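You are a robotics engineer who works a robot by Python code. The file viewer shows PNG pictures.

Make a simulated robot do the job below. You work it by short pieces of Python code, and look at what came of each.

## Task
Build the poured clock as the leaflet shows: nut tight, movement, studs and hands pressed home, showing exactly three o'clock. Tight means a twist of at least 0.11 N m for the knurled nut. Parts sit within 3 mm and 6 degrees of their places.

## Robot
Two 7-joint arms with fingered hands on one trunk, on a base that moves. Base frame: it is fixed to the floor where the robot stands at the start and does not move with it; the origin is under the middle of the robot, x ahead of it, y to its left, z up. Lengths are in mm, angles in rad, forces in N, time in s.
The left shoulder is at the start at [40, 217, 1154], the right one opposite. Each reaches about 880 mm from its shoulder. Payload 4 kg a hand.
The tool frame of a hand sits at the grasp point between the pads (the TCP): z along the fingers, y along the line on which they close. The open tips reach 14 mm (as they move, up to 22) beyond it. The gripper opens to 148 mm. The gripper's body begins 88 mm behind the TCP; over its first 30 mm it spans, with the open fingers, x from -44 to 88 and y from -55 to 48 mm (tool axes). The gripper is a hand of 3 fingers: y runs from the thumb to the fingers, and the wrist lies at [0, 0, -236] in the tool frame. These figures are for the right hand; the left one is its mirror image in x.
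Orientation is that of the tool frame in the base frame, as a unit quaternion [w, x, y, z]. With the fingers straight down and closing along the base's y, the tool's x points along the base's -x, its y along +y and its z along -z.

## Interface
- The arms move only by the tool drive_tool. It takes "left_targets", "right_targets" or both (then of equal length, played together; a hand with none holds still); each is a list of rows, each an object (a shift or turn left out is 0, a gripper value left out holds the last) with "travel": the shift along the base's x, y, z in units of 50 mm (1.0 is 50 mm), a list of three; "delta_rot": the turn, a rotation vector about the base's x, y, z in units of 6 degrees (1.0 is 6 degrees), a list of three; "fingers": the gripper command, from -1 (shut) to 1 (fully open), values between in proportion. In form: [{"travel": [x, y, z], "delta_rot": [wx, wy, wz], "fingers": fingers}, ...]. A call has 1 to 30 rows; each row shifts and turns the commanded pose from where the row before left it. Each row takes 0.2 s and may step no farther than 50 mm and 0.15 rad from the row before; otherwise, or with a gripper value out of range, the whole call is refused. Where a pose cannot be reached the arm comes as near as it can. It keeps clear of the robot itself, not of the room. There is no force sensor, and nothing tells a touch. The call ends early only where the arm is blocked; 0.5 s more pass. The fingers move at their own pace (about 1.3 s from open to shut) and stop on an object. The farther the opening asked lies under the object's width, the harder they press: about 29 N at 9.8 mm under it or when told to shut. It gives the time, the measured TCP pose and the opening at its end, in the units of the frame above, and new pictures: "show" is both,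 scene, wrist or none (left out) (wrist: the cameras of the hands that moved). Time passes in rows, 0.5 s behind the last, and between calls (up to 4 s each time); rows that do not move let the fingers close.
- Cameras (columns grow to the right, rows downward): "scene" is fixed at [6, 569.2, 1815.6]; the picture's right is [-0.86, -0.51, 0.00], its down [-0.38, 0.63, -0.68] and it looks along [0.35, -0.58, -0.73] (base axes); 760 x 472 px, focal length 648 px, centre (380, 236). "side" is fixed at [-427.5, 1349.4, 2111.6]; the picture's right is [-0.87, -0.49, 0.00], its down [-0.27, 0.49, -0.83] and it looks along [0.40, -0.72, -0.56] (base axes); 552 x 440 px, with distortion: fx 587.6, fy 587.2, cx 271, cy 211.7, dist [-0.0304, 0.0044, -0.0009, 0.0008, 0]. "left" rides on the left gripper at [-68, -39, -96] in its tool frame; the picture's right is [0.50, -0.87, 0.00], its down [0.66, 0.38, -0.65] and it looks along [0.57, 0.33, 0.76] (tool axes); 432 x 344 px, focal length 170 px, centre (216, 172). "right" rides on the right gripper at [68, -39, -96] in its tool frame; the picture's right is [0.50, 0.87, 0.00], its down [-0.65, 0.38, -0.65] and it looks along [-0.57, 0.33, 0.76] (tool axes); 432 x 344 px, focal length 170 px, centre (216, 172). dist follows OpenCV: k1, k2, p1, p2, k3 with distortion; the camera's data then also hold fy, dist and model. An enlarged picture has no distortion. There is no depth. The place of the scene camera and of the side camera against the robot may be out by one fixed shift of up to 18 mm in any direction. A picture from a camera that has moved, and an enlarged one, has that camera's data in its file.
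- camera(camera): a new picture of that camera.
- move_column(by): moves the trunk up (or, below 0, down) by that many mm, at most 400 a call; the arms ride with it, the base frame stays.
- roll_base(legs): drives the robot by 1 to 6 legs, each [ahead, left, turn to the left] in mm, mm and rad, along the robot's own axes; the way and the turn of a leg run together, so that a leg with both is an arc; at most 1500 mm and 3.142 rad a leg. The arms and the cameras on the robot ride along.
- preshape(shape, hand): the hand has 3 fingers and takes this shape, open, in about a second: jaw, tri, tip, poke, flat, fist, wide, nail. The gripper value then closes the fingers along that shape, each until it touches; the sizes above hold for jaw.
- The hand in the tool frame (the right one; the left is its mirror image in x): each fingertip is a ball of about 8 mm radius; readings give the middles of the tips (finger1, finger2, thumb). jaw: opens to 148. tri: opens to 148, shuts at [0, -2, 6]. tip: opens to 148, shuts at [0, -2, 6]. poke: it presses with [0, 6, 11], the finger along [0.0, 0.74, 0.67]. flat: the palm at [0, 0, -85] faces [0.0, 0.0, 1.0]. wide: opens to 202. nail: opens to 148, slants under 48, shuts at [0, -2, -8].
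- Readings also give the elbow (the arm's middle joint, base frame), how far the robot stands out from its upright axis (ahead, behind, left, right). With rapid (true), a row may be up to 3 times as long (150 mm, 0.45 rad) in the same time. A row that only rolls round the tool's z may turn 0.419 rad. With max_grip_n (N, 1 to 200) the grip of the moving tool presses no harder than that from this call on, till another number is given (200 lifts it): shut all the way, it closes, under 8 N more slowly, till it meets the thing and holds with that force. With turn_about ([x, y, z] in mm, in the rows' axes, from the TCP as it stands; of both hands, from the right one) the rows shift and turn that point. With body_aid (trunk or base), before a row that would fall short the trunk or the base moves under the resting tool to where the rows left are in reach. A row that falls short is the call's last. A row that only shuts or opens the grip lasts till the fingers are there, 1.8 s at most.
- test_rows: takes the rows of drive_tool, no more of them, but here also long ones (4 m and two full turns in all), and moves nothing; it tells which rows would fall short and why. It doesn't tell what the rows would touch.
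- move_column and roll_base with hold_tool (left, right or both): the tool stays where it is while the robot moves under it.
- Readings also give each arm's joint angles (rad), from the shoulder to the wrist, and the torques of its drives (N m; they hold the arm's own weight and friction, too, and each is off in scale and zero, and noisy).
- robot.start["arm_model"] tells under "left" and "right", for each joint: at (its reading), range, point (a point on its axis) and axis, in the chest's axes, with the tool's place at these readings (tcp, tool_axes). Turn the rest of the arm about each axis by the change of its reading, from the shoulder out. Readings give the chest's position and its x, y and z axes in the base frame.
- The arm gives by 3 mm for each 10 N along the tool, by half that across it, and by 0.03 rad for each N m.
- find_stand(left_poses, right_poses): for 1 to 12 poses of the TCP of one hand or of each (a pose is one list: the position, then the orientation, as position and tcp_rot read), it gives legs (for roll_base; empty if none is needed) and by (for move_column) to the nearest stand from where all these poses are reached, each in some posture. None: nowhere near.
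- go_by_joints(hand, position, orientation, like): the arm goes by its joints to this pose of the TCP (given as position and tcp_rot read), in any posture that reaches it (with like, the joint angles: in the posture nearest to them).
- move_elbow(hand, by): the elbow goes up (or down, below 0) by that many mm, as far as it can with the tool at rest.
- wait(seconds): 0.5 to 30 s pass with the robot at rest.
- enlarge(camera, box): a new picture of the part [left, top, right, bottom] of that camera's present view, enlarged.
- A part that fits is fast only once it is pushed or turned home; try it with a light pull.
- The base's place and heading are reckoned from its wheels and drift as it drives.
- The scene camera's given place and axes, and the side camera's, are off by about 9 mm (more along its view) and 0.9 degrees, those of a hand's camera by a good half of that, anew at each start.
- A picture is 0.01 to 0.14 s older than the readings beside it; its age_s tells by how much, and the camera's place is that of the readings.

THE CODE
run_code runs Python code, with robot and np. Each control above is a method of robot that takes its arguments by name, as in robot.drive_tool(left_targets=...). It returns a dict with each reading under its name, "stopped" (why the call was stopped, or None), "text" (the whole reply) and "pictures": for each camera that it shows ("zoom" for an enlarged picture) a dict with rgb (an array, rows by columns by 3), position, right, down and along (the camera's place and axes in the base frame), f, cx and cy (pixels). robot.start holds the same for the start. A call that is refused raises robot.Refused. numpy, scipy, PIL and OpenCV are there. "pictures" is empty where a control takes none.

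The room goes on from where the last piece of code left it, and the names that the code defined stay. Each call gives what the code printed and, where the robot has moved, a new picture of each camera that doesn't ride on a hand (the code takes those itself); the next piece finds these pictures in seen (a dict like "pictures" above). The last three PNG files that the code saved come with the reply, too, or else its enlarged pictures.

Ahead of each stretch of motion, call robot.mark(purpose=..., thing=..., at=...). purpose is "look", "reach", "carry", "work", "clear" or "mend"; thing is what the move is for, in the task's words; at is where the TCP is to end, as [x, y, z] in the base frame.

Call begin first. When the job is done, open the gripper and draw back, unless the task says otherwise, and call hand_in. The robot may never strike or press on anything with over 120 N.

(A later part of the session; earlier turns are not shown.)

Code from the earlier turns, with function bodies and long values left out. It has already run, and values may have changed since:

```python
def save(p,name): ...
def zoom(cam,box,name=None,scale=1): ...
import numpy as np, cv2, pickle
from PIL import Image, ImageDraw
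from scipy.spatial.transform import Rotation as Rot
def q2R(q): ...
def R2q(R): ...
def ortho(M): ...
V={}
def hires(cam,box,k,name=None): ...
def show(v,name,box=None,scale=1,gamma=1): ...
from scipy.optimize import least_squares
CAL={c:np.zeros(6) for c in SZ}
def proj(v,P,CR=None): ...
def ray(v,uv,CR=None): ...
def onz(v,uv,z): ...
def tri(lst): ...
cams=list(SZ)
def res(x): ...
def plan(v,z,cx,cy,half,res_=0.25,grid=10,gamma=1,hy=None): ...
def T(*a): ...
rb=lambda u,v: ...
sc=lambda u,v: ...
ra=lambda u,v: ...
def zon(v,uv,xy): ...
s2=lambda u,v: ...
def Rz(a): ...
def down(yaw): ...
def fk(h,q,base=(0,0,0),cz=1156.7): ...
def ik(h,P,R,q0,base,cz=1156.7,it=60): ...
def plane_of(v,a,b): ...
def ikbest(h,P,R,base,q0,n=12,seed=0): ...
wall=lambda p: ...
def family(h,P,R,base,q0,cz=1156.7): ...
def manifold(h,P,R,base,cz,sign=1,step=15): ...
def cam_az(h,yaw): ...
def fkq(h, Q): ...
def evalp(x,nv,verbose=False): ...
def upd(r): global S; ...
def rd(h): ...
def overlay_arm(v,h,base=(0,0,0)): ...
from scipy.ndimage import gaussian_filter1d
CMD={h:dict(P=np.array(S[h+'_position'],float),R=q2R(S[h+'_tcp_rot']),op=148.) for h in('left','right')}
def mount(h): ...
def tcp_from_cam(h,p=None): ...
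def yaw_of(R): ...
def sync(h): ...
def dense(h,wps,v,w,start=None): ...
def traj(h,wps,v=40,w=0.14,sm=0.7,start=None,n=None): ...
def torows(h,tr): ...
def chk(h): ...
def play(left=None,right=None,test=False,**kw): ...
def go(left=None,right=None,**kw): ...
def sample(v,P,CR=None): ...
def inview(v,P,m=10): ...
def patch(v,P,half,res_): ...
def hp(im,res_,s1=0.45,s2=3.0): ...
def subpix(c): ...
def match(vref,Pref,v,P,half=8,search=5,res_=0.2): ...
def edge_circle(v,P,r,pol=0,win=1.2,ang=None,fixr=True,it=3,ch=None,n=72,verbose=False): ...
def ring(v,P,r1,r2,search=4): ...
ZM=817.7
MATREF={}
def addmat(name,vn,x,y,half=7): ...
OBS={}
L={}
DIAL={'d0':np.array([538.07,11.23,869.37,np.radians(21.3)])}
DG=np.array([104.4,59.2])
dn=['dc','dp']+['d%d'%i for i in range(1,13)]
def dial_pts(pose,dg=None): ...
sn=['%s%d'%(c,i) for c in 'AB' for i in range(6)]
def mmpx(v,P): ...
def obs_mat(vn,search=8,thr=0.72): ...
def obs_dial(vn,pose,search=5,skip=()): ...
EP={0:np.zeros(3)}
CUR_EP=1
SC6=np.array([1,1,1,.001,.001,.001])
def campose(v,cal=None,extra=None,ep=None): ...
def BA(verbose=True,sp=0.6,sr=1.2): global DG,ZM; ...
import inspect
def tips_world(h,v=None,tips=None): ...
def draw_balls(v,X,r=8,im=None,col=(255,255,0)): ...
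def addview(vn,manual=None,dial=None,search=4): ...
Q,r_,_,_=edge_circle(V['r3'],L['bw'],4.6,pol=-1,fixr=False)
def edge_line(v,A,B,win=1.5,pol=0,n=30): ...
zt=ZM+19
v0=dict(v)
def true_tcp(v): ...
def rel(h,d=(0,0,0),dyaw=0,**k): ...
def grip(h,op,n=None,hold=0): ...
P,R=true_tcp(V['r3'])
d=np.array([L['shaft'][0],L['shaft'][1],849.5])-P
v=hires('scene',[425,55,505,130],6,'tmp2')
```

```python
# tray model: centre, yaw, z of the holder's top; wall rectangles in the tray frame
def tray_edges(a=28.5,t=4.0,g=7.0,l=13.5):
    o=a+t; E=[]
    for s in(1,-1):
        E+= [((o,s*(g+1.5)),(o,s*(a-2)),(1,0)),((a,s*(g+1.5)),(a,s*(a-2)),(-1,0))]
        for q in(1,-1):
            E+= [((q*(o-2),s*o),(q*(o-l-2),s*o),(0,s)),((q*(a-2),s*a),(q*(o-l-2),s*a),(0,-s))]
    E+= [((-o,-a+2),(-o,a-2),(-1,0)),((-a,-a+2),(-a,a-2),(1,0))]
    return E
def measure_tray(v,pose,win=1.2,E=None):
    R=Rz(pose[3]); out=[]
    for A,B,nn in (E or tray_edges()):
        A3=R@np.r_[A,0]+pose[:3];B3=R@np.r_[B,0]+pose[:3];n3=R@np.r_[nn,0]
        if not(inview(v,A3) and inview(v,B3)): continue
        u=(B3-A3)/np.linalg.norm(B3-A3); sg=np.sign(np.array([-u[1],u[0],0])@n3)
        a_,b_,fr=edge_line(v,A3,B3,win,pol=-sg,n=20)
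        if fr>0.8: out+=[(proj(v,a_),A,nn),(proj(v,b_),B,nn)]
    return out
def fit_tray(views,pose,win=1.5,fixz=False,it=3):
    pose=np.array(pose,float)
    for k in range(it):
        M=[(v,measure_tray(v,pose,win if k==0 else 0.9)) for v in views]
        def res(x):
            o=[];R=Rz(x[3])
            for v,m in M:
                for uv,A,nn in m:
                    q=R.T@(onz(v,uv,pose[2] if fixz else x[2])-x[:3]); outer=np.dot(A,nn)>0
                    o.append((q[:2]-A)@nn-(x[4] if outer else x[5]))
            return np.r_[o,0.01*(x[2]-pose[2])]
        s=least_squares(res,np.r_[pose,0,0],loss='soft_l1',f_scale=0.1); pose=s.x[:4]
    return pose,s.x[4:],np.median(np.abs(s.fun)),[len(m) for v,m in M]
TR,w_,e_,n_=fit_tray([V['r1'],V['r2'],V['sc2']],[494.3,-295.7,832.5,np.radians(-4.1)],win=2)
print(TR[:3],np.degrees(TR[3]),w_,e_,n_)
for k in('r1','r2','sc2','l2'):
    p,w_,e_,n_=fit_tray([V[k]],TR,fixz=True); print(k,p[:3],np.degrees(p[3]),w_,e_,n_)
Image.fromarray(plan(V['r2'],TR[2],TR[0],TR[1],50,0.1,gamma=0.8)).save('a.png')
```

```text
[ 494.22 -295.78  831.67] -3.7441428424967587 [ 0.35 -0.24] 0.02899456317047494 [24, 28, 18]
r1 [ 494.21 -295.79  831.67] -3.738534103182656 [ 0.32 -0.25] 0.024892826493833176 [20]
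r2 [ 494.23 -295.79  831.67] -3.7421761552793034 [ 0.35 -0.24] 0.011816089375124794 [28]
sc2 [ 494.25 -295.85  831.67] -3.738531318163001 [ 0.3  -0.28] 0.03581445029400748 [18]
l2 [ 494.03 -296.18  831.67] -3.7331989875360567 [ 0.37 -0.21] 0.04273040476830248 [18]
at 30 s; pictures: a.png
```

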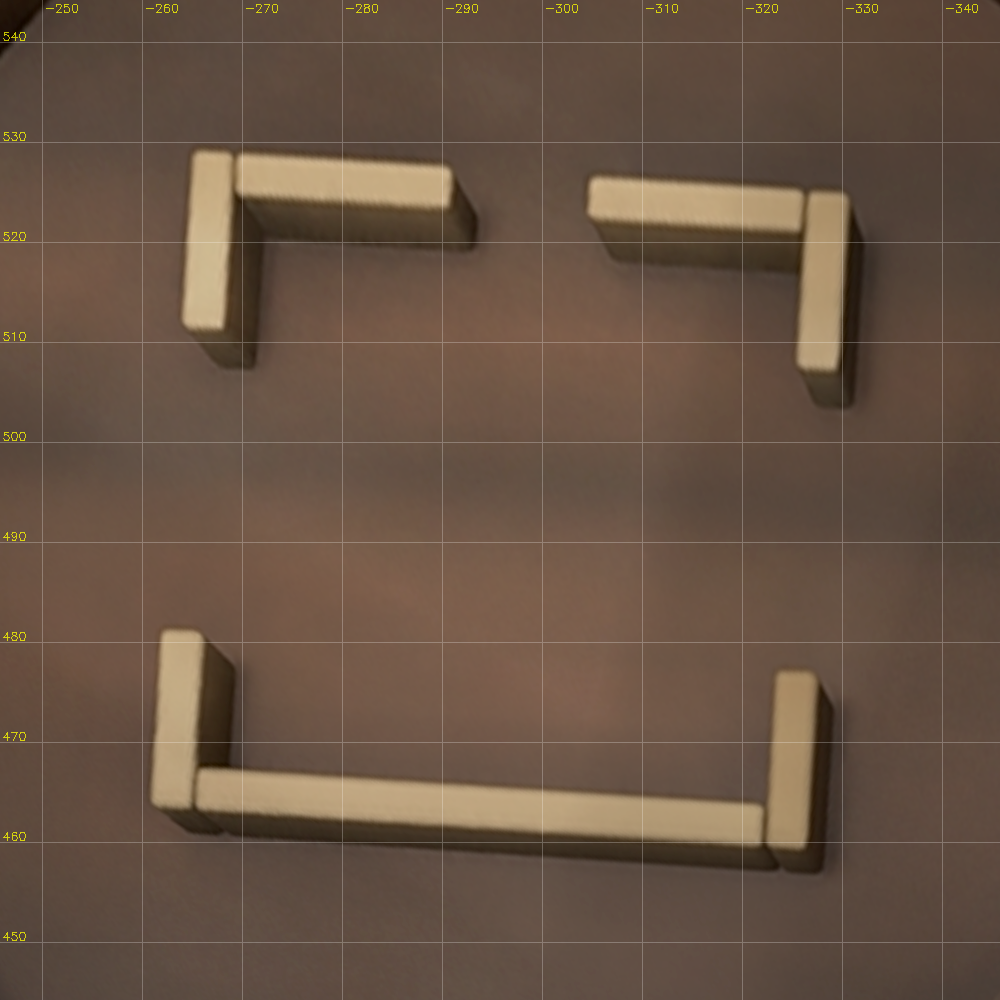

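```python
def cmd_for(h,P,R=None):
    """command that should bring the camera-measured TCP to P (keeps the present offset)"""
    Pm,Rm=tcp_from_cam(h); return np.array(P,float)-(Pm-CMD[h]['P'])
y1=-60+188.2; off=down(y1)@np.array([-1.2,2.8,0]); 
Pe=cmd_for('right',[TR[0]-off[0],TR[1]-off[1],877]); P0=CMD['right']['P']
robot.mark(purpose='carry',thing='movement',at=[float(Pe[0]),float(Pe[1]),857])
wps=[dict(P=P0+[0,0,25],v=10),dict(P=[P0[0]+2,P0[1]+25,905],R=down(-45)),dict(P=[(P0[0]+Pe[0])/2,(P0[1]+Pe[1])/2,915],R=down(40)),dict(P=[Pe[0],Pe[1]-10,905],R=down(y1-8)),dict(P=Pe+[0,0,14],R=down(y1),v=12),dict(P=Pe,v=10)]
tr=traj('right',wps,w=0.145); print(len(tr))
go(right=tr); chk('right')
v=hires('right',[60,0,380,260],5,'r5'); show(v,'a.png',gamma=0.7,scale=0.8)
v=hires('scene',[330,150,440,245],6,'sc5'); show(v,'b.png',gamma=0.7,scale=2)
```

```text
30
right t=36.9 P=[ 497.2 -295.8  876. ] q=[0.001, 0.899, -0.437, -0.003] op=0.7 j=[ 1.28  0.23 -1.28  1.62  2.1  -2.26 -2.03]
   cam-TCP [ 497.38 -296.07  877.42] yaw 128.04 err [-0.4  -1.25  2.44] rot err mrad [ 3.81  4.21 -2.82]
   tips [[6.9, 3.7, 5.2], [-9.2, 6.8, 6.4], [0.6, -6.5, 5.8]] tq [17.39, 0.05, 6.98, 1.79, 0.15, -0.07, 0.18]
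at 37 s; pictures: scene, side, a.png, b.png
```

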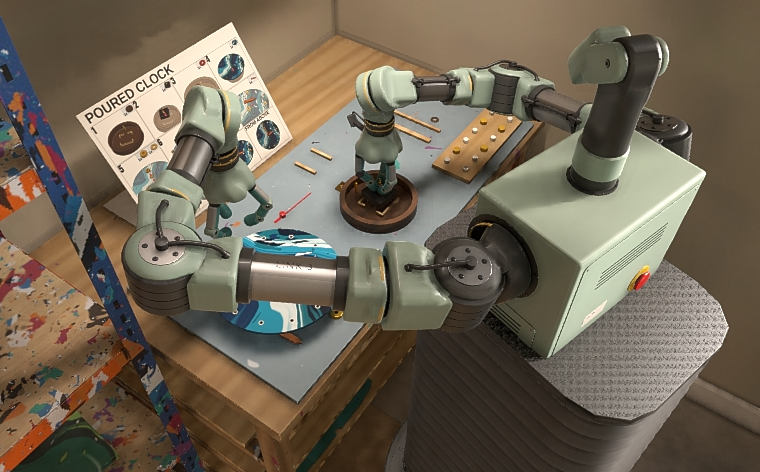

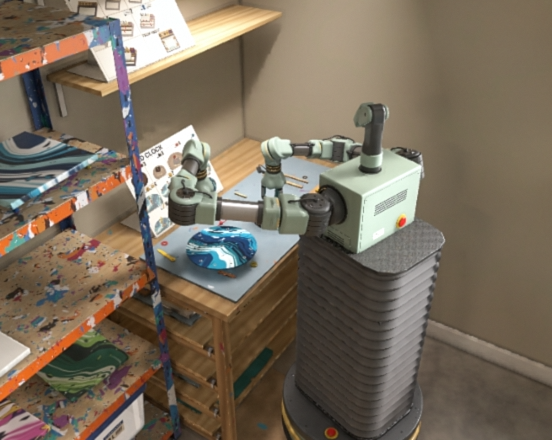

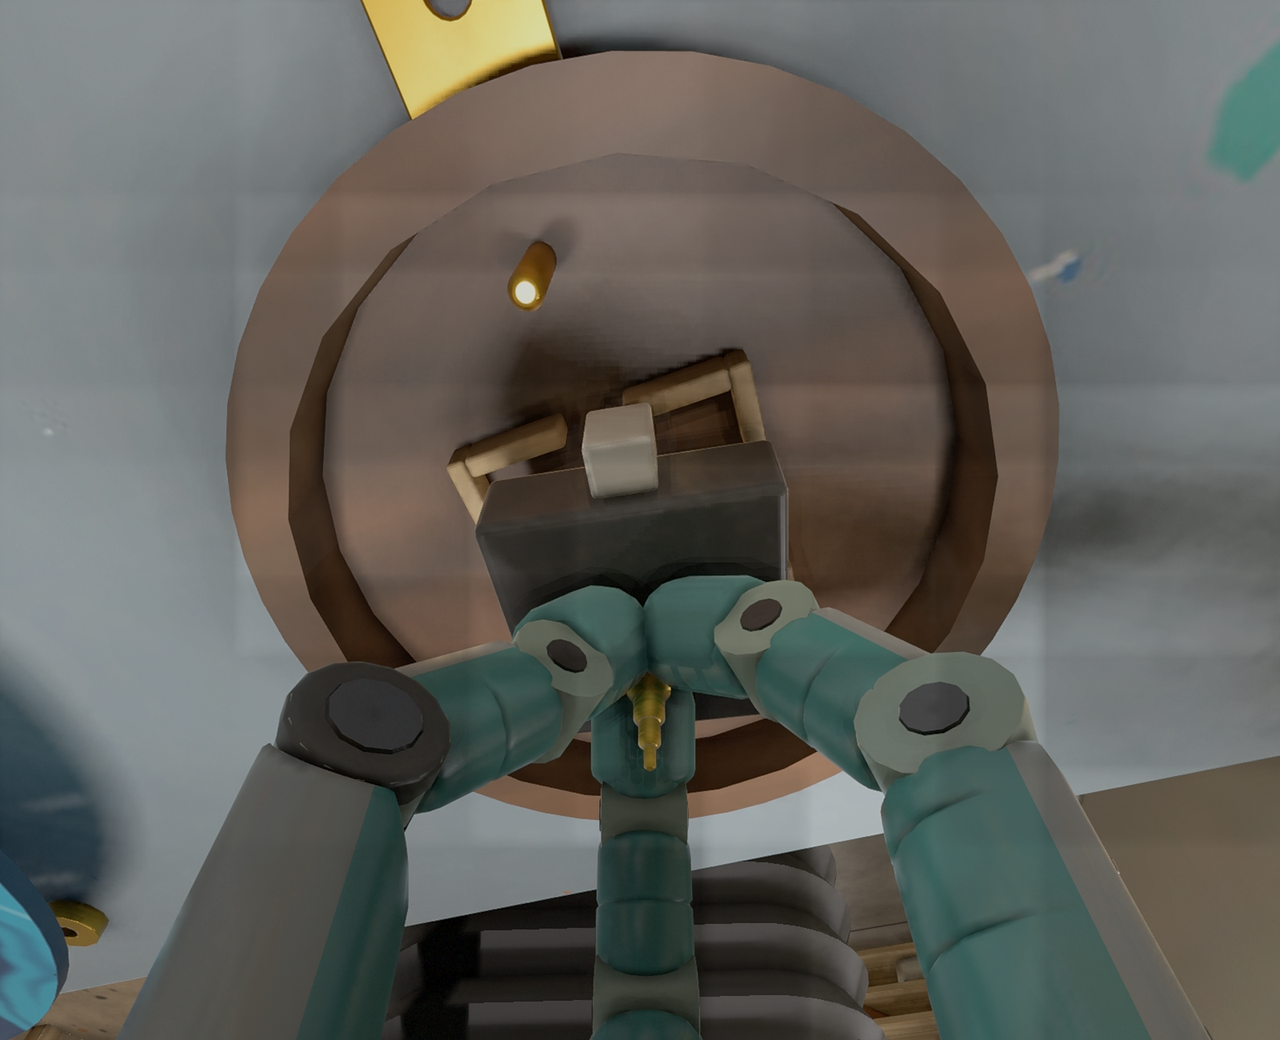

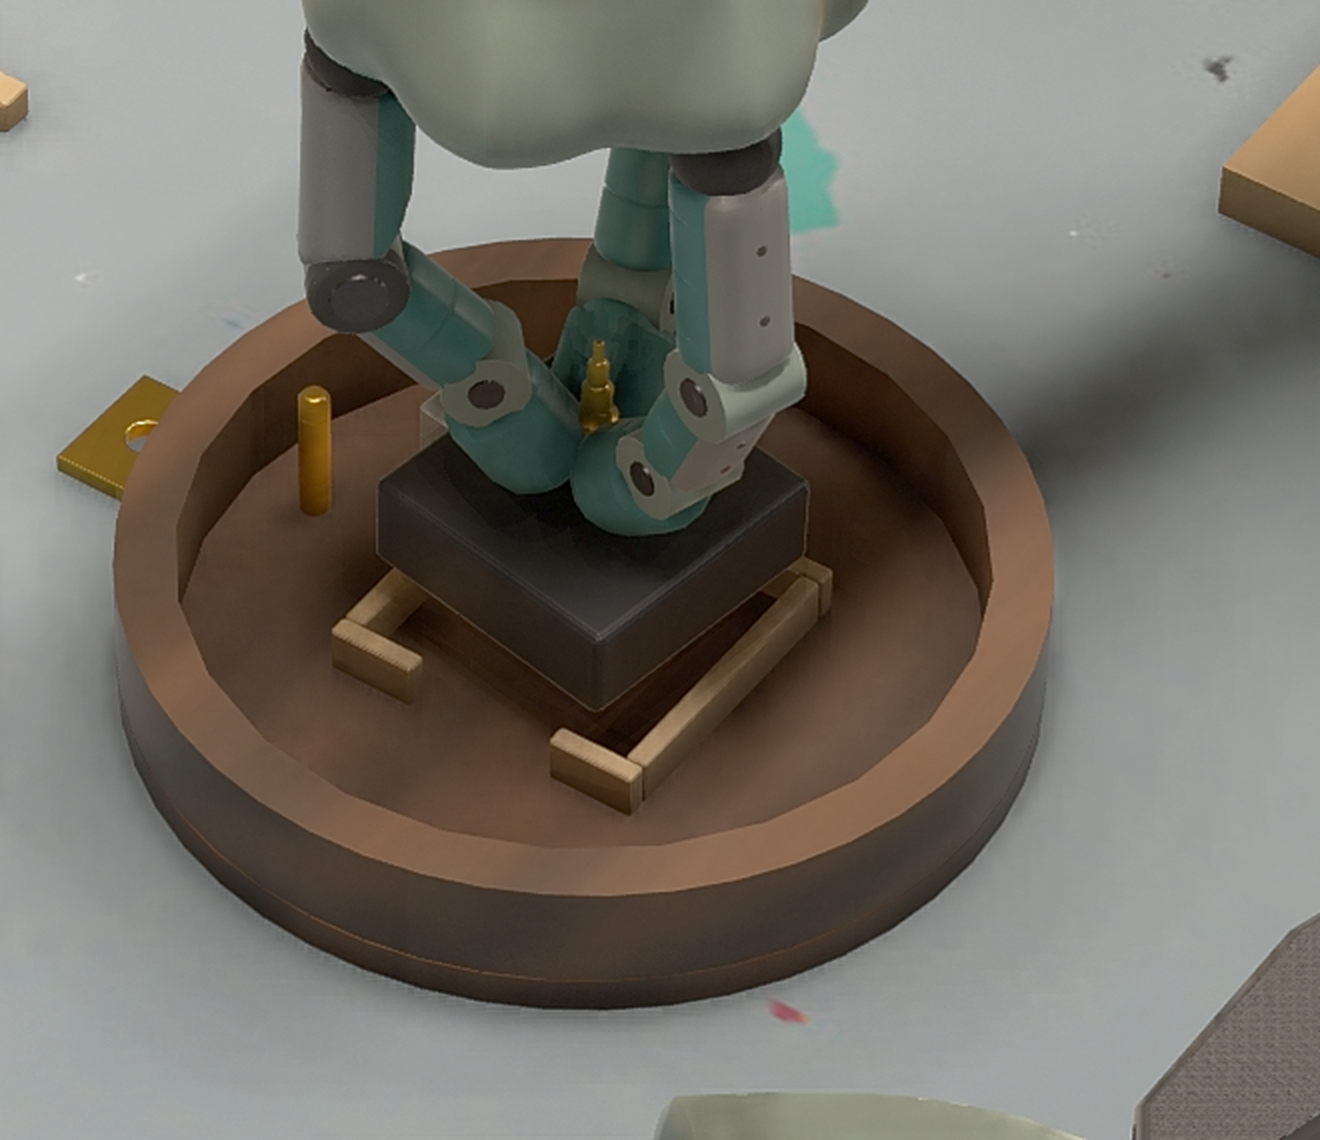

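```python
addmat('m22','sc0a',0,0,6); del MATREF['m22']; del L['m22']
V['r5']['ep']=1
Pb=onz(V['r5'],(1060/0.8,268/0.8),ZM); print(Pb); addmat('m22','r2',Pb[0],Pb[1],7)
OBS['r2']['m22']=MATREF['m22'][1]
addview('r5',dict(pin=(525.5/0.8,292/0.8)),dial='d0')
for vn in('r0','r1'): OBS[vn].update({k:u for k,u in obs_mat(vn,3).items() if k=='m22'})
BA()
TR,w_,e_,n_=fit_tray([V['r1'],V['r2'],V['sc2']],TR); print(TR[:3],np.degrees(TR[3]))
for k in('r5','sc5'):
    p,w_,e_,n_=fit_tray([V[k]],TR,fixz=True); print(k,p[:3],np.degrees(p[3]),w_,e_,n_)
def pose6(x): return Rot.from_rotvec([x[4],x[5],0]).as_matrix()@Rz(x[3])
def fit_pts(items,x0,prior=None):
    def res(x):
        R=pose6(x); o=[((proj(v,R@np.array(p,float)+x[:3])-np.array(uv))*mmpx(v,x[:3])) for v,p,uv in items]
        o=np.concatenate(o)
        return o if prior is None else np.r_[o,(x-x0)*prior]
    s=least_squares(res,np.array(x0,float),loss='soft_l1',f_scale=0.3); return s.x,s.fun
a=27.8; s5=V['sc5']; r5=V['r5']; h2=lambda u,v:(u/2,v/2); h8=lambda u,v:(u/.8,v/.8)
items=[(s5,(a,a,19),h2(378,480)),(s5,(-a,a,19),h2(599,640)),(s5,(-a,-a,19),h2(808,486)),(s5,(a,a,0),h2(378,556)),(s5,(-a,a,0),h2(598,714)),(s5,(-a,-a,0),h2(805,556)),(s5,(0,0,54.4),h2(600,343)),
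       (r5,(a,a,19),h8(475,532)),(r5,(a,-a,19),h8(789,487)),(r5,(a,a,0),h8(490,482)),(r5,(a,-a,0),h8(769,439)),(r5,(0,0,54.4),h8(650,766))]
x,f=fit_pts(items,[494,-296,842,-0.2,0,0]); print(x[:3],np.degrees(x[3:]),f)
```

```text
[ 514.61 -395.8   814.25]
r5 ['m22', 'pin']
scene [  6.24   3.51 -15.31  -9.59  14.23 -10.45]
side [  2.39  -0.38 -10.88   2.12  -7.42   2.86]
left [-0.52  2.89  8.14  2.56  3.36 -9.15]
right [-2.43  0.59  0.12  4.07 -0.34  6.94]
ep {0: array([-0.59, -4.02, -5.42])} zm 814.5823062486501 dg [104.66  59.94] {'d0': (array([535.2 ,  11.1 , 865.77]), array([21.27]))}
sc0a 29 med 0.12  {'A4': 0.7}
sc0b 13 med 0.05  {}
sc1 20 med 0.04  {}
sc2 19 med 0.04  {}
sd0 34 med 0.20  {'bw': 0.7}
l0 12 med 0.05 [ 0.78  0.45 -0.7   0.41 -0.28  0.85] {}
l1 22 med 0.05 [ 0.1  -0.35  0.   -0.11 -0.36 -0.65] {}
l2 22 med 0.05 [-0.01 -0.38  0.6  -0.21  0.06  0.02] {}
r0 39 med 0.21 [-0.01 -0.01  0.1   0.04  0.05  0.66] {'m11': 1.0, 'm36': 0.8, 'A0': 0.9, 'A1': 0.8, 'B0': 0.8}
r1 25 med 0.04 [-1.92 -0.07 -0.24 -0.35  0.94 -0.32] {}
r2 20 med 0.04 [-0.04  0.3   0.63 -0.13 -1.22 -1.05] {}
r3 8 med 0.08 [ 0.44 -0.19  0.06  0.6   0.17  0.75] {}
r5 2 med 0.05 [-0.32  0.25 -0.45  0.3   0.11 -0.22] {}
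[ 495.19 -296.5   831.97] -3.696107139208753
r5 [ 492.24 -296.26  831.97] -3.1841068628834037 [0.46 0.18] 0.033419388887302615 [6]
sc5 [ 494.69 -295.9   831.97] -3.6760740300043313 [0.09 0.28] 0.002843086370672321 [10]
[ 493.73 -297.26  843.35] [-13.24  -1.22  -1.11] [-0.51  0.28  0.11  0.4   1.35 -0.55 -0.53 -0.03 -0.16  0.39  1.05  0.2   0.03 -0.59 -0.5  -0.41 -0.04 -0.31 -0.14  0.01  0.66  0.21  0.31  0.36]
at 37 s; pictures: none, as the robot has not moved
```

```python
src=inspect.getsource(BA) if False else None
def BA(verbose=True,sp=1.2,sr=2.5):
    global ZM,DG
    vs=[k for k in OBS if len(OBS[k])]; hv=[k for k in vs if V[k]['cam'] in('left','right')]
    cnt={}
    for k in vs:
        for n in OBS[k]: cnt[n]=cnt.get(n,0)+1
    mats=[n for n in cnt if n in MATREF]; studs=[n for n in cnt if n in sn]; free=[n for n in cnt if n not in mats+studs+dn and cnt[n]>1]
    dk=sorted({V[k].get('dial') for k in vs if any(n in dn for n in OBS[k])})
    idx={};x0=[]
    def add(key,val): idx[key]=slice(len(x0),len(x0)+len(val)); x0.extend(val)
    for c in cams: add(('cal',c),CAL[c]/SC6)
    for k in hv: add(('e',k),V[k].get('e',np.zeros(6))/SC6)
    for k in EP: add(('ep',k),EP[k]/[1,1,.001])
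    for k in dk: add(('dial',k),DIAL[k]/[1,1,1,.01,.01,.01][:len(DIAL[k])])
    add('dg',DG); add('zm',[ZM]); add('zs',[np.mean([L[n][2] for n in sn])])
    for n in mats+studs: add(n,L[n][:2])
    for n in free: add(n,L[n])
    def unpack(x):
        cal={c:x[idx['cal',c]]*SC6 for c in cams}; ep={k:x[idx['ep',k]]*[1,1,.001] for k in EP}
        P={n:np.r_[x[idx[n]],x[idx['zm']]] for n in mats}; P.update({n:np.r_[x[idx[n]],x[idx['zs']]] for n in studs}); P.update({n:x[idx[n]] for n in free})
        dp={k:x[idx['dial',k]]*[1,1,1,.01,.01,.01][:len(DIAL[k])] for k in dk}
        return cal,ep,P,dp
    def res(x,detail=False):
        cal,ep,P,dp=unpack(x); D={k:dial_pts(dp[k],x[idx['dg']]) for k in dk}; out=[];det={}
        for k in vs:
            v=V[k]; CR=campose(v,cal,x[idx['e',k]]*SC6 if k in hv else None,ep)
            ns=[n for n in OBS[k] if n in P or n in dn]
            X=np.array([P[n] if n in P else D[v['dial']][n] for n in ns])
            e=proj(v,X,CR)-np.array([OBS[k][n] for n in ns]); mp=((X-CR[0])@CR[1][:,2])/v['f']
            sig=np.array([np.hypot(0.25,0.04/m) if n in dn else np.hypot(0.3,0.06/m) if n in MATREF else np.hypot(0.9,0.15/m) for n,m in zip(ns,mp)])
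            out.append((e/sig[:,None]).ravel()); det[k]=dict(zip(ns,np.linalg.norm(e,axis=1)*mp))
        for c in cams: out.append(cal[c]/([14,14,14,.015,.015,.015] if c in('scene','side') else [4,4,5,.008,.008,.008]))
        for k in hv: out.append(x[idx['e',k]]/([sp]*3+[sr]*3)/V[k].get('loose',1))
        for k in EP: out.append(x[idx['ep',k]]/[8,8,15])
        out.append((x[idx['dg']]-[105,60])/0.02)
        return det if detail else np.concatenate(out)
    s=least_squares(res,np.array(x0),loss='soft_l1',x_scale='jac',max_nfev=40)
    cal,ep,P,dp=unpack(s.x); CAL.update(cal); EP.update(ep); L.update(P); DIAL.update(dp); DG=s.x[idx['dg']]; ZM=float(s.x[idx['zm']][0])
    for k in hv: V[k]['e']=s.x[idx['e',k]]*SC6
    if verbose:
        det=res(s.x,True)
        for c in cams: print(c,CAL[c]/SC6)
        print('ep',{k:EP[k]/[1,1,.001] for k in EP},'zm',ZM,'dg',DG,{k:(DIAL[k][:3],np.degrees(DIAL[k][3:])) for k in dk})
        for k in vs: print(k,len(det[k]),'med %.2f'%np.median(list(det[k].values())),V[k]['e']/SC6 if k in hv else '',{n:round(float(e),1) for n,e in det[k].items() if e>0.7})
V['r5f']=hires('right',[0,0,432,260],4); V['r5f']['ep']=1
V['r5f']['e']=V['r5']['e']
print(obs_mat('r5f',4,0.5).keys())
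OBS.pop('r5'); BA()
TR,w_,e_,n_=fit_tray([V['r1'],V['r2'],V['sc2']],TR); print(TR[:3],np.degrees(TR[3]))
def draw_segs(v,segs,im=None,col=(255,255,0)):
    im=v['rgb'].copy() if im is None else im
    for A,B in segs:
        uv=proj(v,np.array([A,B])); cv2.polylines(im,[(uv*16-8).astype(np.int32)],False,col,1,cv2.LINE_AA,4)
    return im
def tray_segs(pose,a=28.75,t=4.1):
    R=Rz(pose[3]); return [(R@np.r_[A,0]+pose[:3],R@np.r_[B,0]+pose[:3]) for A,B,nn in tray_edges(a,t)]
V['r5f']['e']=np.zeros(6); im=draw_segs(V['r5f'],tray_segs(TR))
for n in list(MATREF)+['pin']:
    if inview(V['r5f'],L[n]): u=proj(V['r5f'],L[n]); cv2.circle(im,tuple(int(a) for a in u),6,(255,0,0),1); cv2.putText(im,n,(int(u[0])+8,int(u[1])),0,0.5,(255,0,0),1)
show(im,'a.png',gamma=0.7)
```

```text
dict_keys(['m7', 'm9', 'm14', 'm22'])
scene [  4.81   5.66 -19.96  -9.37  15.18  -9.63]
side [ -0.03   1.85 -18.35   2.45  -6.33   3.4 ]
left [-1.44  1.94  7.42  2.15  2.93 -8.21]
right [-2.22 -0.7  -1.13  3.87 -1.1   7.62]
ep {0: array([-1.4 , -2.73, -5.95])} zm 813.6471450867947 dg [104.99  60.01] {'d0': (array([534.96,  13.21, 864.94]), array([21.2]))}
sc0a 29 med 0.13  {'A4': 0.9}
sc0b 13 med 0.05  {}
sc1 20 med 0.04  {}
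sc2 19 med 0.04  {}
sd0 34 med 0.15  {'A2': 0.8, 'A4': 0.7, 'A5': 0.8, 'shaft': 0.8, 'bw': 0.9}
l0 12 med 0.05 [ 0.04  0.83 -0.62  0.8   0.59  1.38] {}
l1 22 med 0.04 [ 0.6  -0.81 -0.04  0.3  -0.7  -0.39] {}
l2 22 med 0.04 [-0.19  0.33  0.56  0.23 -0.28 -0.23] {}
r0 39 med 0.14 [-0.26 -0.01  0.05 -0.03 -0.28  0.56] {'m11': 0.9, 'm36': 0.8, 'A0': 1.1, 'A1': 1.0, 'A3': 0.8, 'B0': 1.0, 'B1': 0.8, 'B3': 0.8}
r1 25 med 0.04 [-0.37 -0.06 -0.32 -0.4   0.87 -0.07] {}
r2 20 med 0.02 [-0.01  0.53  0.63 -0.39 -1.41 -1.58] {}
r3 8 med 0.07 [ 0.36 -1.25 -0.29  1.26  0.62  0.39] {}
[ 494.4  -295.27  831.16] -3.7617666156131087
at 37 s; pictures: a.png
```

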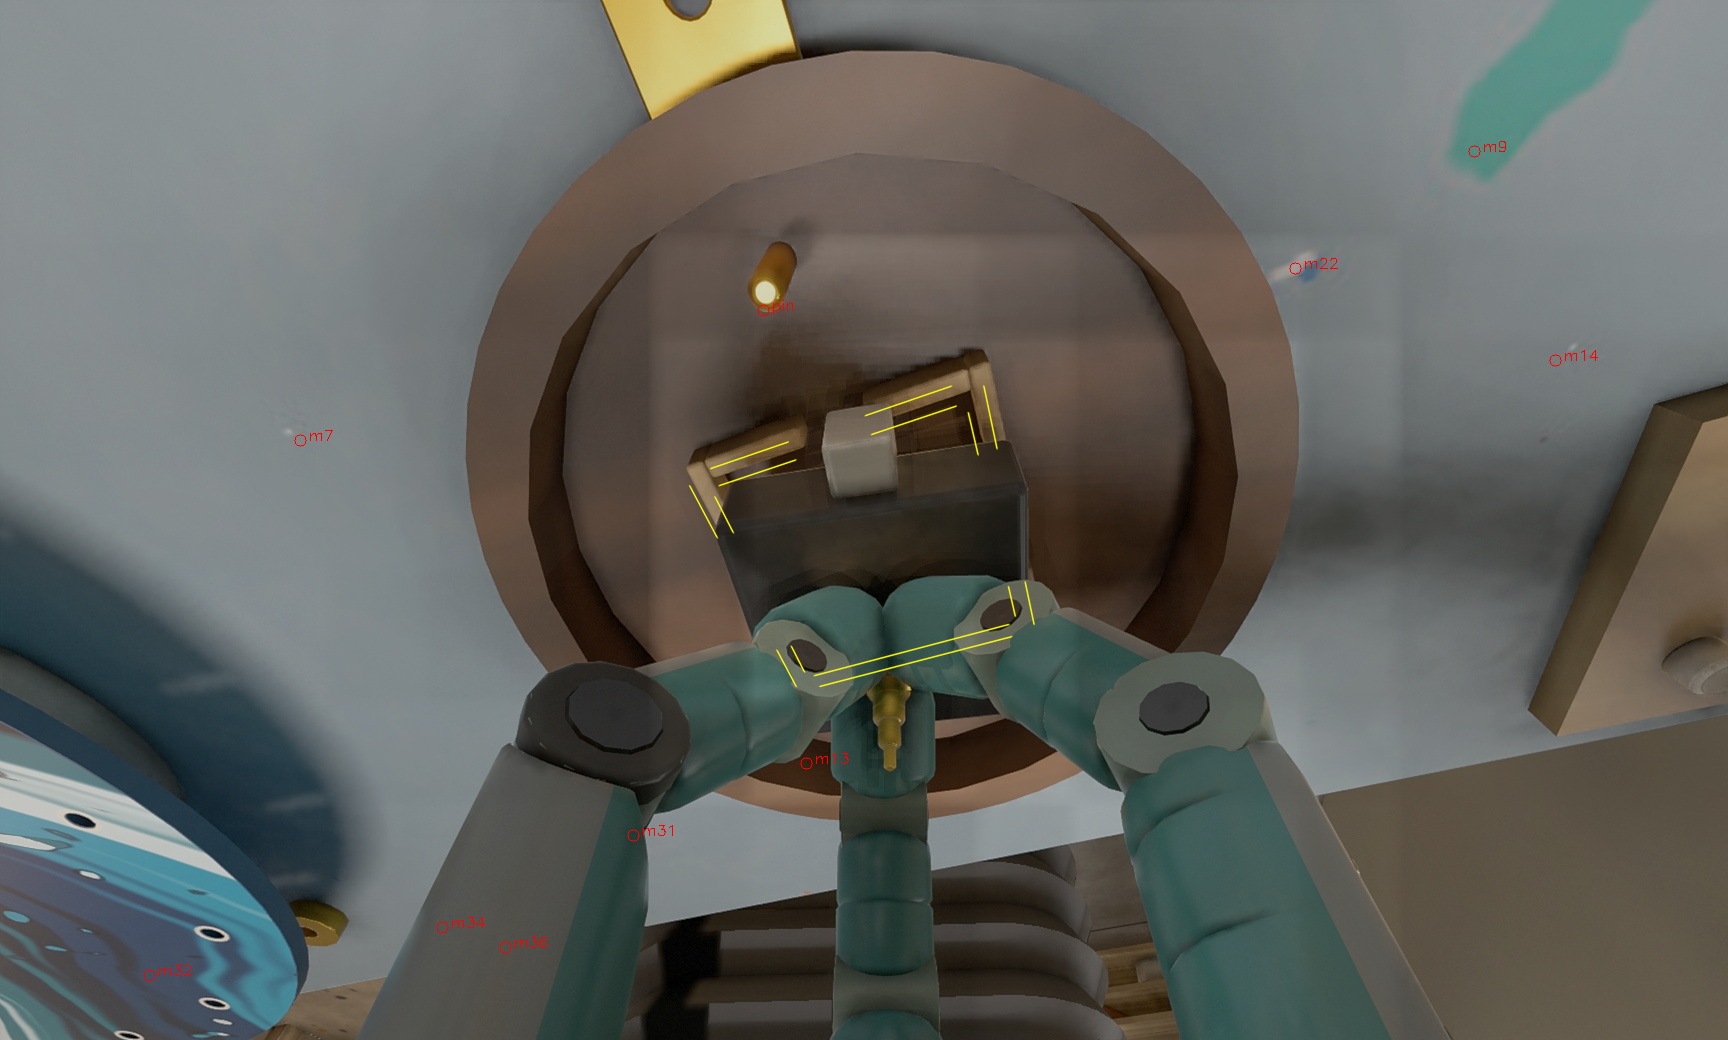

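```python
OBS['r5f']=obs_mat('r5f',5,0.5); OBS['r5f']['pin']=np.array([765.5,292.]); V['r5f']['dial']='d0'
BA(False)
OBS['r5f'].update(obs_mat('r5f',2,0.55)); OBS['r5f'].update(obs_dial('r5f',DIAL['d0'],4)); print(list(OBS['r5f']))
BA()
V['r5']['e']=V['r5f']['e']
TR,w_,e_,n_=fit_tray([V['r1'],V['r2'],V['sc2']],TR); print(TR[:3],np.degrees(TR[3]))
for k in('r5','sc5'):
    p,w_,e_,n_=fit_tray([V[k]],TR,fixz=True,E=tray_edges(28.75,4.1)); print(k,p[:3],np.degrees(p[3]),w_,e_,n_)
x,f=fit_pts(items,[494,-296,842,-0.2,0,0]); print(x[:3],np.degrees(x[3:]),f)
def box_segs(x,a=28,h=19):
    R=pose6(x); c=[np.array([sx*a,sy*a,0.]) for sx,sy in((1,1),(-1,1),(-1,-1),(1,-1))]; H=np.array([0,0,h]); s=[]
    for i in range(4): s+=[(c[i],c[i-1]),(c[i]+H,c[i-1]+H),(c[i],c[i]+H)]
    s.append((H,np.array([0,0,54.4])))
    return [(R@A+x[:3],R@B+x[:3]) for A,B in s]
show(draw_segs(r5,box_segs(x),draw_segs(r5,tray_segs(TR)),(255,0,0)),'a.png',box=[500,350,1100,1000],scale=2,gamma=0.6)
show(draw_segs(s5,box_segs(x),draw_segs(s5,tray_segs(TR)),(255,0,0)),'b.png',box=[140,140,450,430],scale=4,gamma=0.6)
```

```text
['m7', 'm9', 'm14', 'm22', 'pin', 'd4', 'd5']
scene [  5.     4.67 -19.21  -9.45  14.81  -9.96]
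side [  0.49   1.04 -17.41   2.39  -6.73   3.11]
left [-0.85  1.65  7.1   2.19  3.06 -8.45]
right [-2.66  0.   -0.17  3.67 -0.77  7.99]
ep {0: array([-1.28, -3.29, -5.58])} zm 813.6878812324356 dg [104.99  60.01] {'d0': (array([535.71,  12.41, 864.99]), array([21.23]))}
sc0a 29 med 0.14  {'A4': 0.8}
sc0b 13 med 0.05  {}
sc1 20 med 0.04  {}
sc2 19 med 0.04  {}
sd0 34 med 0.14  {'A2': 0.8, 'A4': 0.7, 'A5': 0.8, 'shaft': 0.8, 'bw': 0.9}
l0 12 med 0.05 [ 0.63  1.29 -0.62  0.75  0.45  1.22] {}
l1 22 med 0.04 [ 0.61 -0.88 -0.05  0.25 -0.66 -0.51] {}
l2 22 med 0.04 [-0.16 -0.23  0.55  0.17 -0.24  0.02] {}
r0 39 med 0.15 [-0.61 -0.54  0.26 -0.48 -0.39  0.79] {'m11': 0.9, 'm36': 0.8, 'A0': 1.1, 'A1': 1.0, 'A3': 0.8, 'B0': 1.0, 'B1': 0.8, 'B3': 0.8}
r1 25 med 0.04 [-0.68  0.26 -0.01 -0.78  1.16  0.12] {}
r2 20 med 0.03 [ 0.16  0.57  0.89 -0.62 -1.05 -0.99] {}
r3 8 med 0.07 [ 0.63 -1.12 -0.06  1.    0.85  0.9 ] {}
r5f 7 med 0.04 [-0.45  0.53 -1.31 -1.31  1.1  -1.45] {}
[ 495.31 -296.09  831.17] -3.7490628795790943
Traceback (most recent call last):
  File "code39", line 9, in <module>
    p,w_,e_,n_=fit_tray([V[k]],TR,fixz=True,E=tray_edges(28.75,4.1)); print(k,p[:3],np.degrees(p[3]),w_,e_,n_)
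               ~~~~~~~~^^^^^^^^^^^^^^^^^^^^^^^^^^^^^^^^^^^^^^^^^^^^^
TypeError: fit_tray() got an unexpected keyword argument 'E'
at 37 s; pictures: none, as the robot has not moved
```

```python
for k in('r5','sc5'):
    p,w_,e_,n_=fit_tray([V[k]],TR,fixz=True); print(k,p[:3],np.degrees(p[3]),w_,e_,n_)
x,f=fit_pts(items,[494,-296,842,-0.2,0,0]); print(x[:3],np.degrees(x[3:]),f)
def box_segs(x,a=28,h=19):
    R=pose6(x); c=[np.array([sx*a,sy*a,0.]) for sx,sy in((1,1),(-1,1),(-1,-1),(1,-1))]; H=np.array([0,0,h]); s=[]
    for i in range(4): s+=[(c[i],c[i-1]),(c[i]+H,c[i-1]+H),(c[i],c[i]+H)]
    s.append((H,np.array([0,0,54.4])))
    return [(R@A+x[:3],R@B+x[:3]) for A,B in s]
show(draw_segs(r5,box_segs(x),draw_segs(r5,tray_segs(TR)),(255,0,0)),'a.png',box=[500,350,1100,1000],scale=2,gamma=0.6)
show(draw_segs(s5,box_segs(x),draw_segs(s5,tray_segs(TR)),(255,0,0)),'b.png',box=[140,140,450,430],scale=4,gamma=0.6)
```

```text
r5 [ 497.95 -296.32  831.17] -3.575137157362663 [0.39 0.23] 0.02291123741551715 [8]
sc5 [ 497.82 -299.05  831.17] -3.4647393171342893 [0. 0.] 0.0 [0]
[ 494.1  -297.13  842.25] [-13.25  -1.35  -1.21] [-0.44  0.35  0.06  0.45  1.15 -0.5  -0.48 -0.04 -0.22  0.35  0.84  0.17 -0.03 -0.36 -0.41 -0.28 -0.03 -0.31 -0.09  0.07  0.66  0.15  0.45  0.38]
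at 37 s; pictures: a.png, b.png
```

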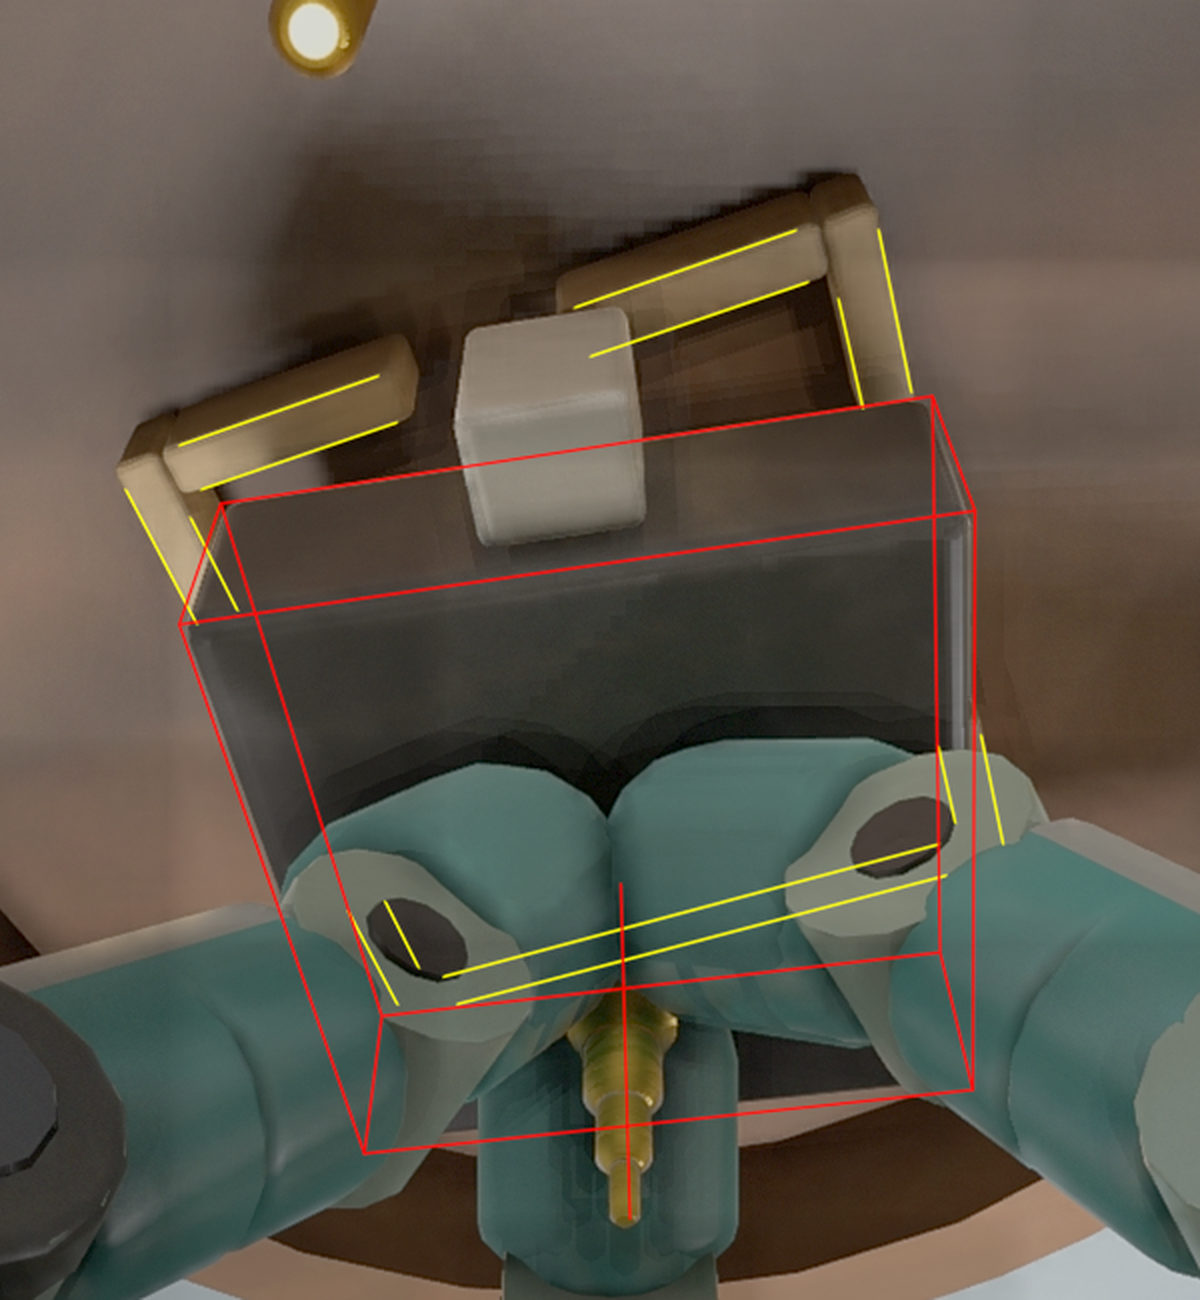

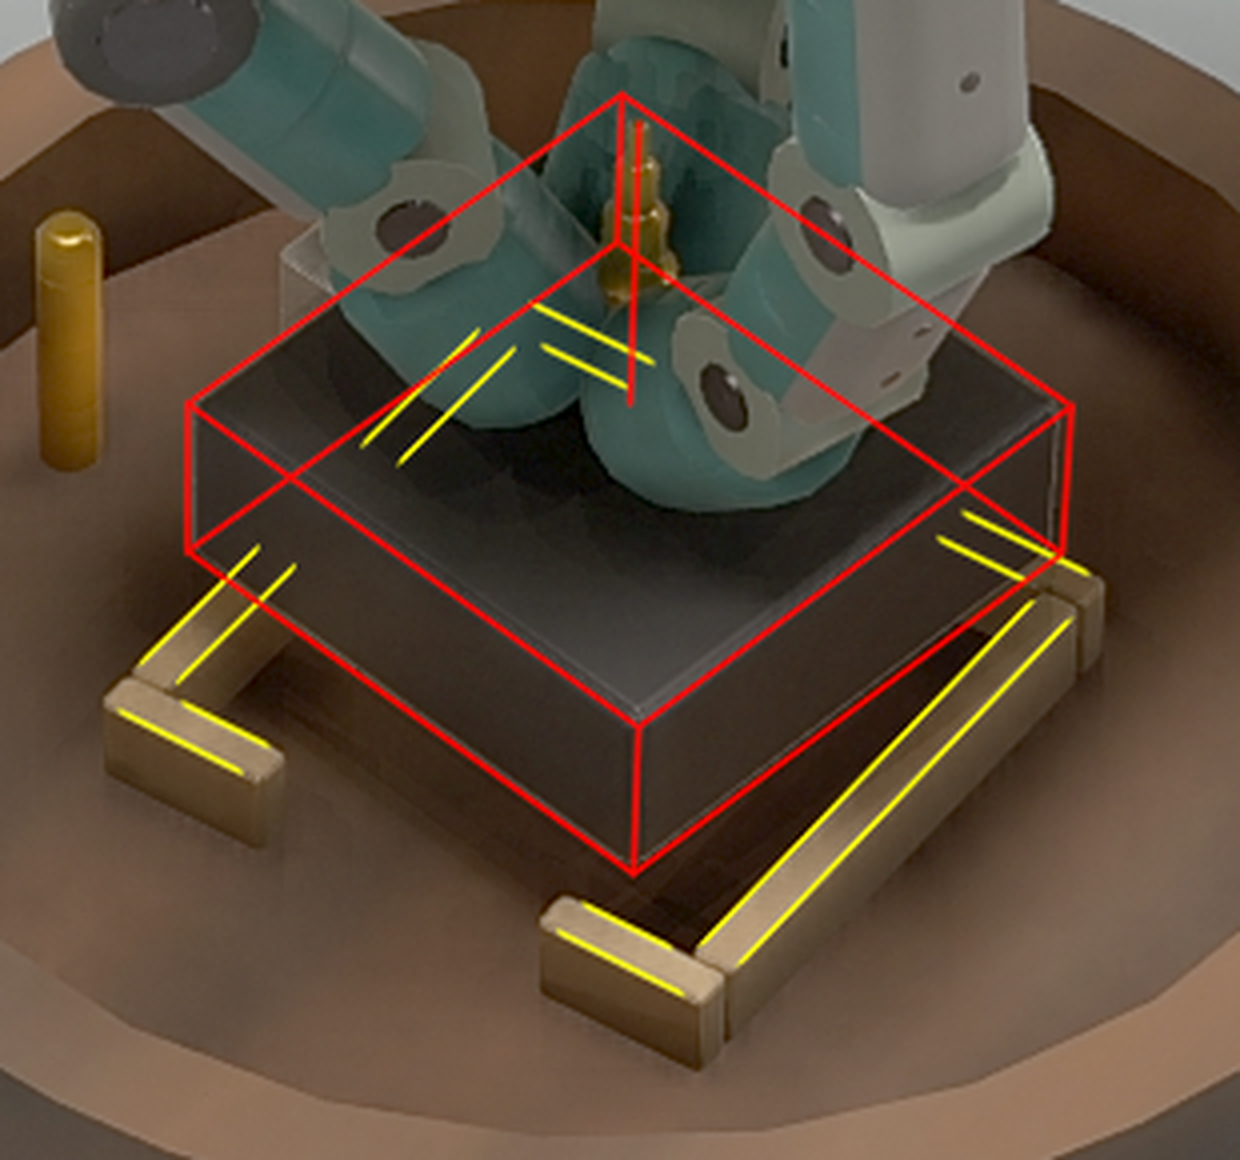

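```python
def img_edges(v,A,B,win_px,n=16,pol=0,ch=None):
    a,b=proj(v,np.array([A,B])); u=(b-a)/np.linalg.norm(b-a); nn=np.array([-u[1],u[0]])
    t=np.arange(-win_px-3,win_px+3.01,0.25); base_=a+(b-a)*np.linspace(0,1,n)[:,None]
    G=(base_[:,None,:]+nn*t[None,:,None]-0.5).astype(np.float32)
    im=sum(cv2.remap(v['rgb'],G[...,0]+k*np.float32(u[0]),G[...,1]+k*np.float32(u[1]),cv2.INTER_CUBIC).astype(np.float32) for k in(-1,0,1))/3
    if ch is not None: im=ch(im)[...,None]
    g=gaussian_filter1d(im,4,axis=1,order=1); g=np.linalg.norm(g,axis=2) if pol==0 else pol*g.mean(2)
    g=g[:,12:-12]; return base_+nn*t[12:-12][g.argmax(1)][:,None]
chroma=lambda im:(im[...,0]-im[...,2])/(im.sum(-1)+20)*300
def fit_box(spec,x,a=28.,h=19.,rho=1.2,free=False):
    x=np.array(x,float)
    def seg(e,a,h):
        (p,q,t0,t1)=e; f=lambda s:np.array([s[0]*(a-rho),s[1]*(a-rho),rho+s[2]*(h-2*rho)]); A,B=f(p),f(q); return A+(B-A)*t0,A+(B-A)*t1
    for it in range(3):
        R=pose6(x); ctr=R@[0,0,h/2]+x[:3]; M=[]
        for v,e,ch in spec:
            A,B=[R@p+x[:3] for p in seg(e,a,h)]; C,_=campose(v); n=np.cross(A-C,B-C); n/=np.linalg.norm(n); sg=np.sign(n@(A-ctr))
            M.append((v,e,sg,ray(v,img_edges(v,A+n*sg*rho,B+n*sg*rho,(1.3 if it==0 else 0.7)/mmpx(v,A),ch=ch))))
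        def res(y):
            R=pose6(y); o=[]
            for v,e,sg,(C,d) in M:
                A,B=[R@p+y[:3] for p in seg(e,y[6],y[7])]; n=np.cross(d,B-A); n/=np.linalg.norm(n,axis=1)[:,None]; o.append(sg*(n@(C-A))-rho)
            return np.r_[np.concatenate(o),(y[6:]-[a,h])*(0.05 if free else 30)]
        s=least_squares(res,np.r_[x,a,h],loss='soft_l1',f_scale=0.1); x=s.x[:6]; a,h=s.x[6:]
    return x,a,h,np.round([np.median(np.abs(s.fun[16*i:16*i+16])) for i in range(len(M))],2)
spec=[(r5,((1,1,0),(1,-1,0),0.03,0.3),chroma),(r5,((1,1,0),(1,-1,0),0.66,0.85),chroma),(r5,((1,1,1),(-1,1,1),0.03,0.35),chroma),(r5,((1,-1,1),(-1,-1,1),0.03,0.28),chroma),
      (r5,((-1,-1,1),(-1,1,1),0.08,0.35),chroma),(r5,((1,1,0),(1,1,1),0.1,0.9),chroma),(r5,((1,-1,0),(1,-1,1),0.1,0.9),chroma),
      (s5,((1,1,0),(-1,1,0),0.25,0.95),chroma),(s5,((-1,-1,0),(-1,1,0),0.15,0.95),chroma),(s5,((1,1,0),(1,1,1),0.1,0.9),chroma),(s5,((-1,-1,0),(-1,-1,1),0.1,0.9),chroma),(s5,((-1,-1,1),(1,-1,1),0.02,0.2),chroma),(s5,((1,1,1),(1,-1,1),0.02,0.18),chroma)]
xm,a_,h_,e_=fit_box(spec,x,free=True); print(xm[:3],np.degrees(xm[3:]),a_,h_,e_)
show(draw_segs(r5,box_segs(xm,a_,h_),None,(255,0,0)),'a.png',box=[500,450,1100,950],scale=2,gamma=0.6)
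```

```text
[ 494.85 -297.54  841.68] [-12.67  -2.1   -2.83] 27.89324216042807 20.042781555189674 [0.09 0.1  0.08 0.02 0.39 0.23 0.37 0.11 0.05 0.16 0.1  0.1  0.08]
at 37 s; pictures: a.png
```

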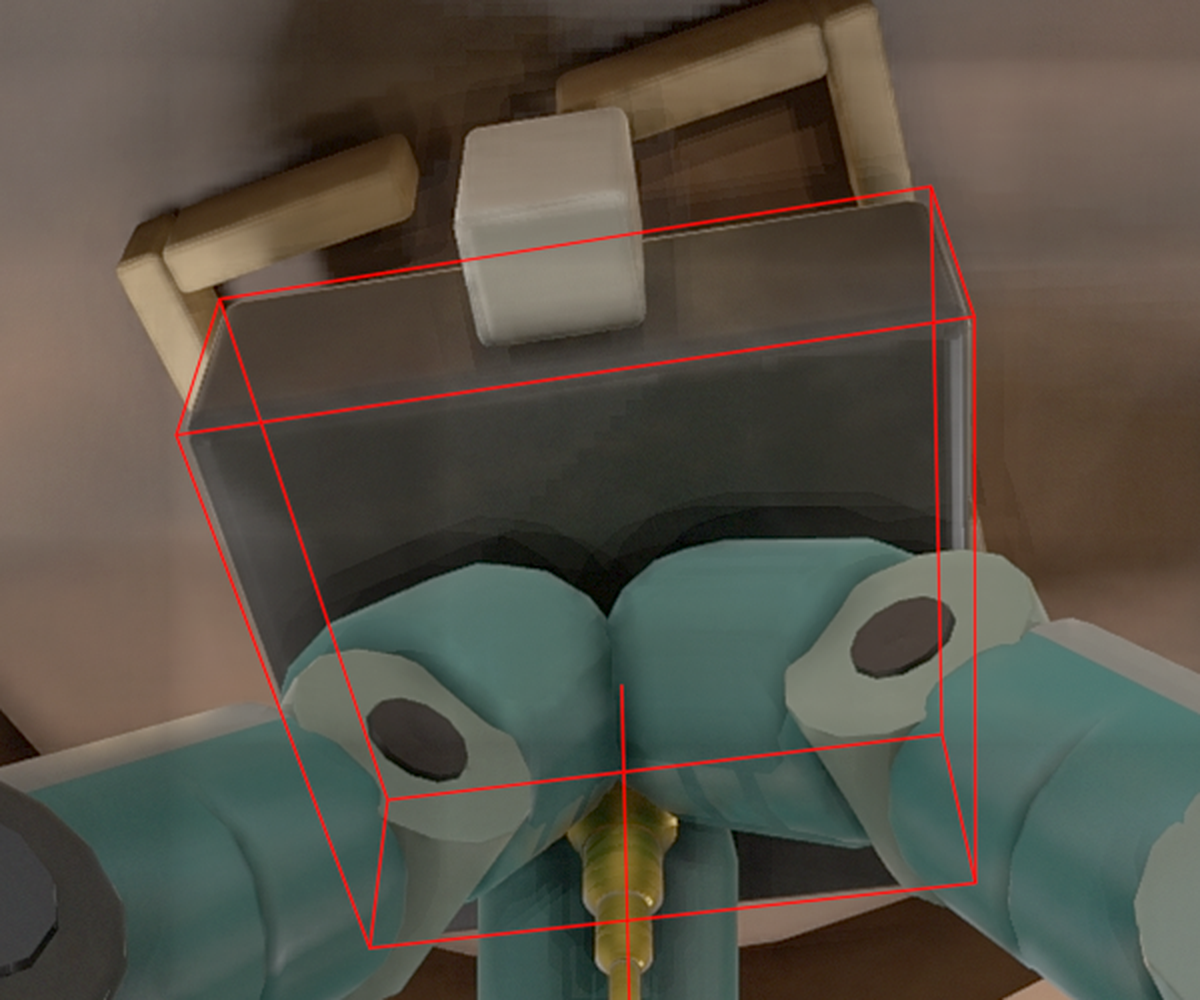

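```python
tip=T(s5,h2(600,344),r5,(500+625/2,350+1216/2)); print('tip',tip)
u=(tip-xm[:3]); print('tilt from tip',np.degrees([-u[1]/u[2],u[0]/u[2]]),np.linalg.norm(u))
xe=xm.copy(); xe[4:]=0.5*(xm[4:]+np.array([-u[1]/u[2],u[0]/u[2]])); xe[3]=np.radians(-12.9); print(np.degrees(xe[3:]))
def move_obj(h,v,Pobj,Robj,Pgoal,Rgoal):
    """new command that takes a held thing from its measured pose to the goal"""
    P,R=true_tcp(v); dR=Rgoal@Robj.T; Pn=np.array(Pgoal)+dR@(P-Pobj)
    return dict(P=CMD[h]['P']+(Pn-P),R=dR@CMD[h]['R'])
wp=move_obj('right',r5,xe[:3],pose6(xe),[TR[0],TR[1],TR[2]+3],Rz(TR[3])); print(wp['P']-CMD['right']['P'])
wp.update(w=0.06,v=4)
go(right=traj('right',[wp])); chk('right')
v=hires('right',[0,0,432,260],4,'r6'); show(v,'a.png',box=[560,300,1200,900],gamma=0.6,scale=2)
v=hires('scene',[330,150,440,245],6,'sc6'); show(v,'b.png',box=[140,140,450,430],scale=4,gamma=0.6)
```

```text
tip [ 492.82 -295.53  896.16]
tilt from tip [-2.11 -2.14] 54.55372289193565
[-12.9   -2.1   -2.48]
[ 1.8   0.73 -7.58]
right t=38.5 P=[ 499.2 -294.   870.1] q=[-0.007, 0.931, -0.365, -0.032] op=0.7 j=[ 1.25  0.21 -1.24  1.55  2.13 -2.29 -2.22]
   cam-TCP [ 498.79 -294.38  867.81] yaw 137.24 err [-0.78 -0.28  0.41] rot err mrad [ 5.49  5.19 -2.05]
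   tips [[6.9, 3.7, 5.2], [-9.2, 6.8, 6.4], [0.6, -6.5, 5.8]] tq [18.32, -0.06, 6.86, 2.04, 0.15, 0.01, 0.18]
at 38 s; pictures: scene, side, a.png, b.png
```

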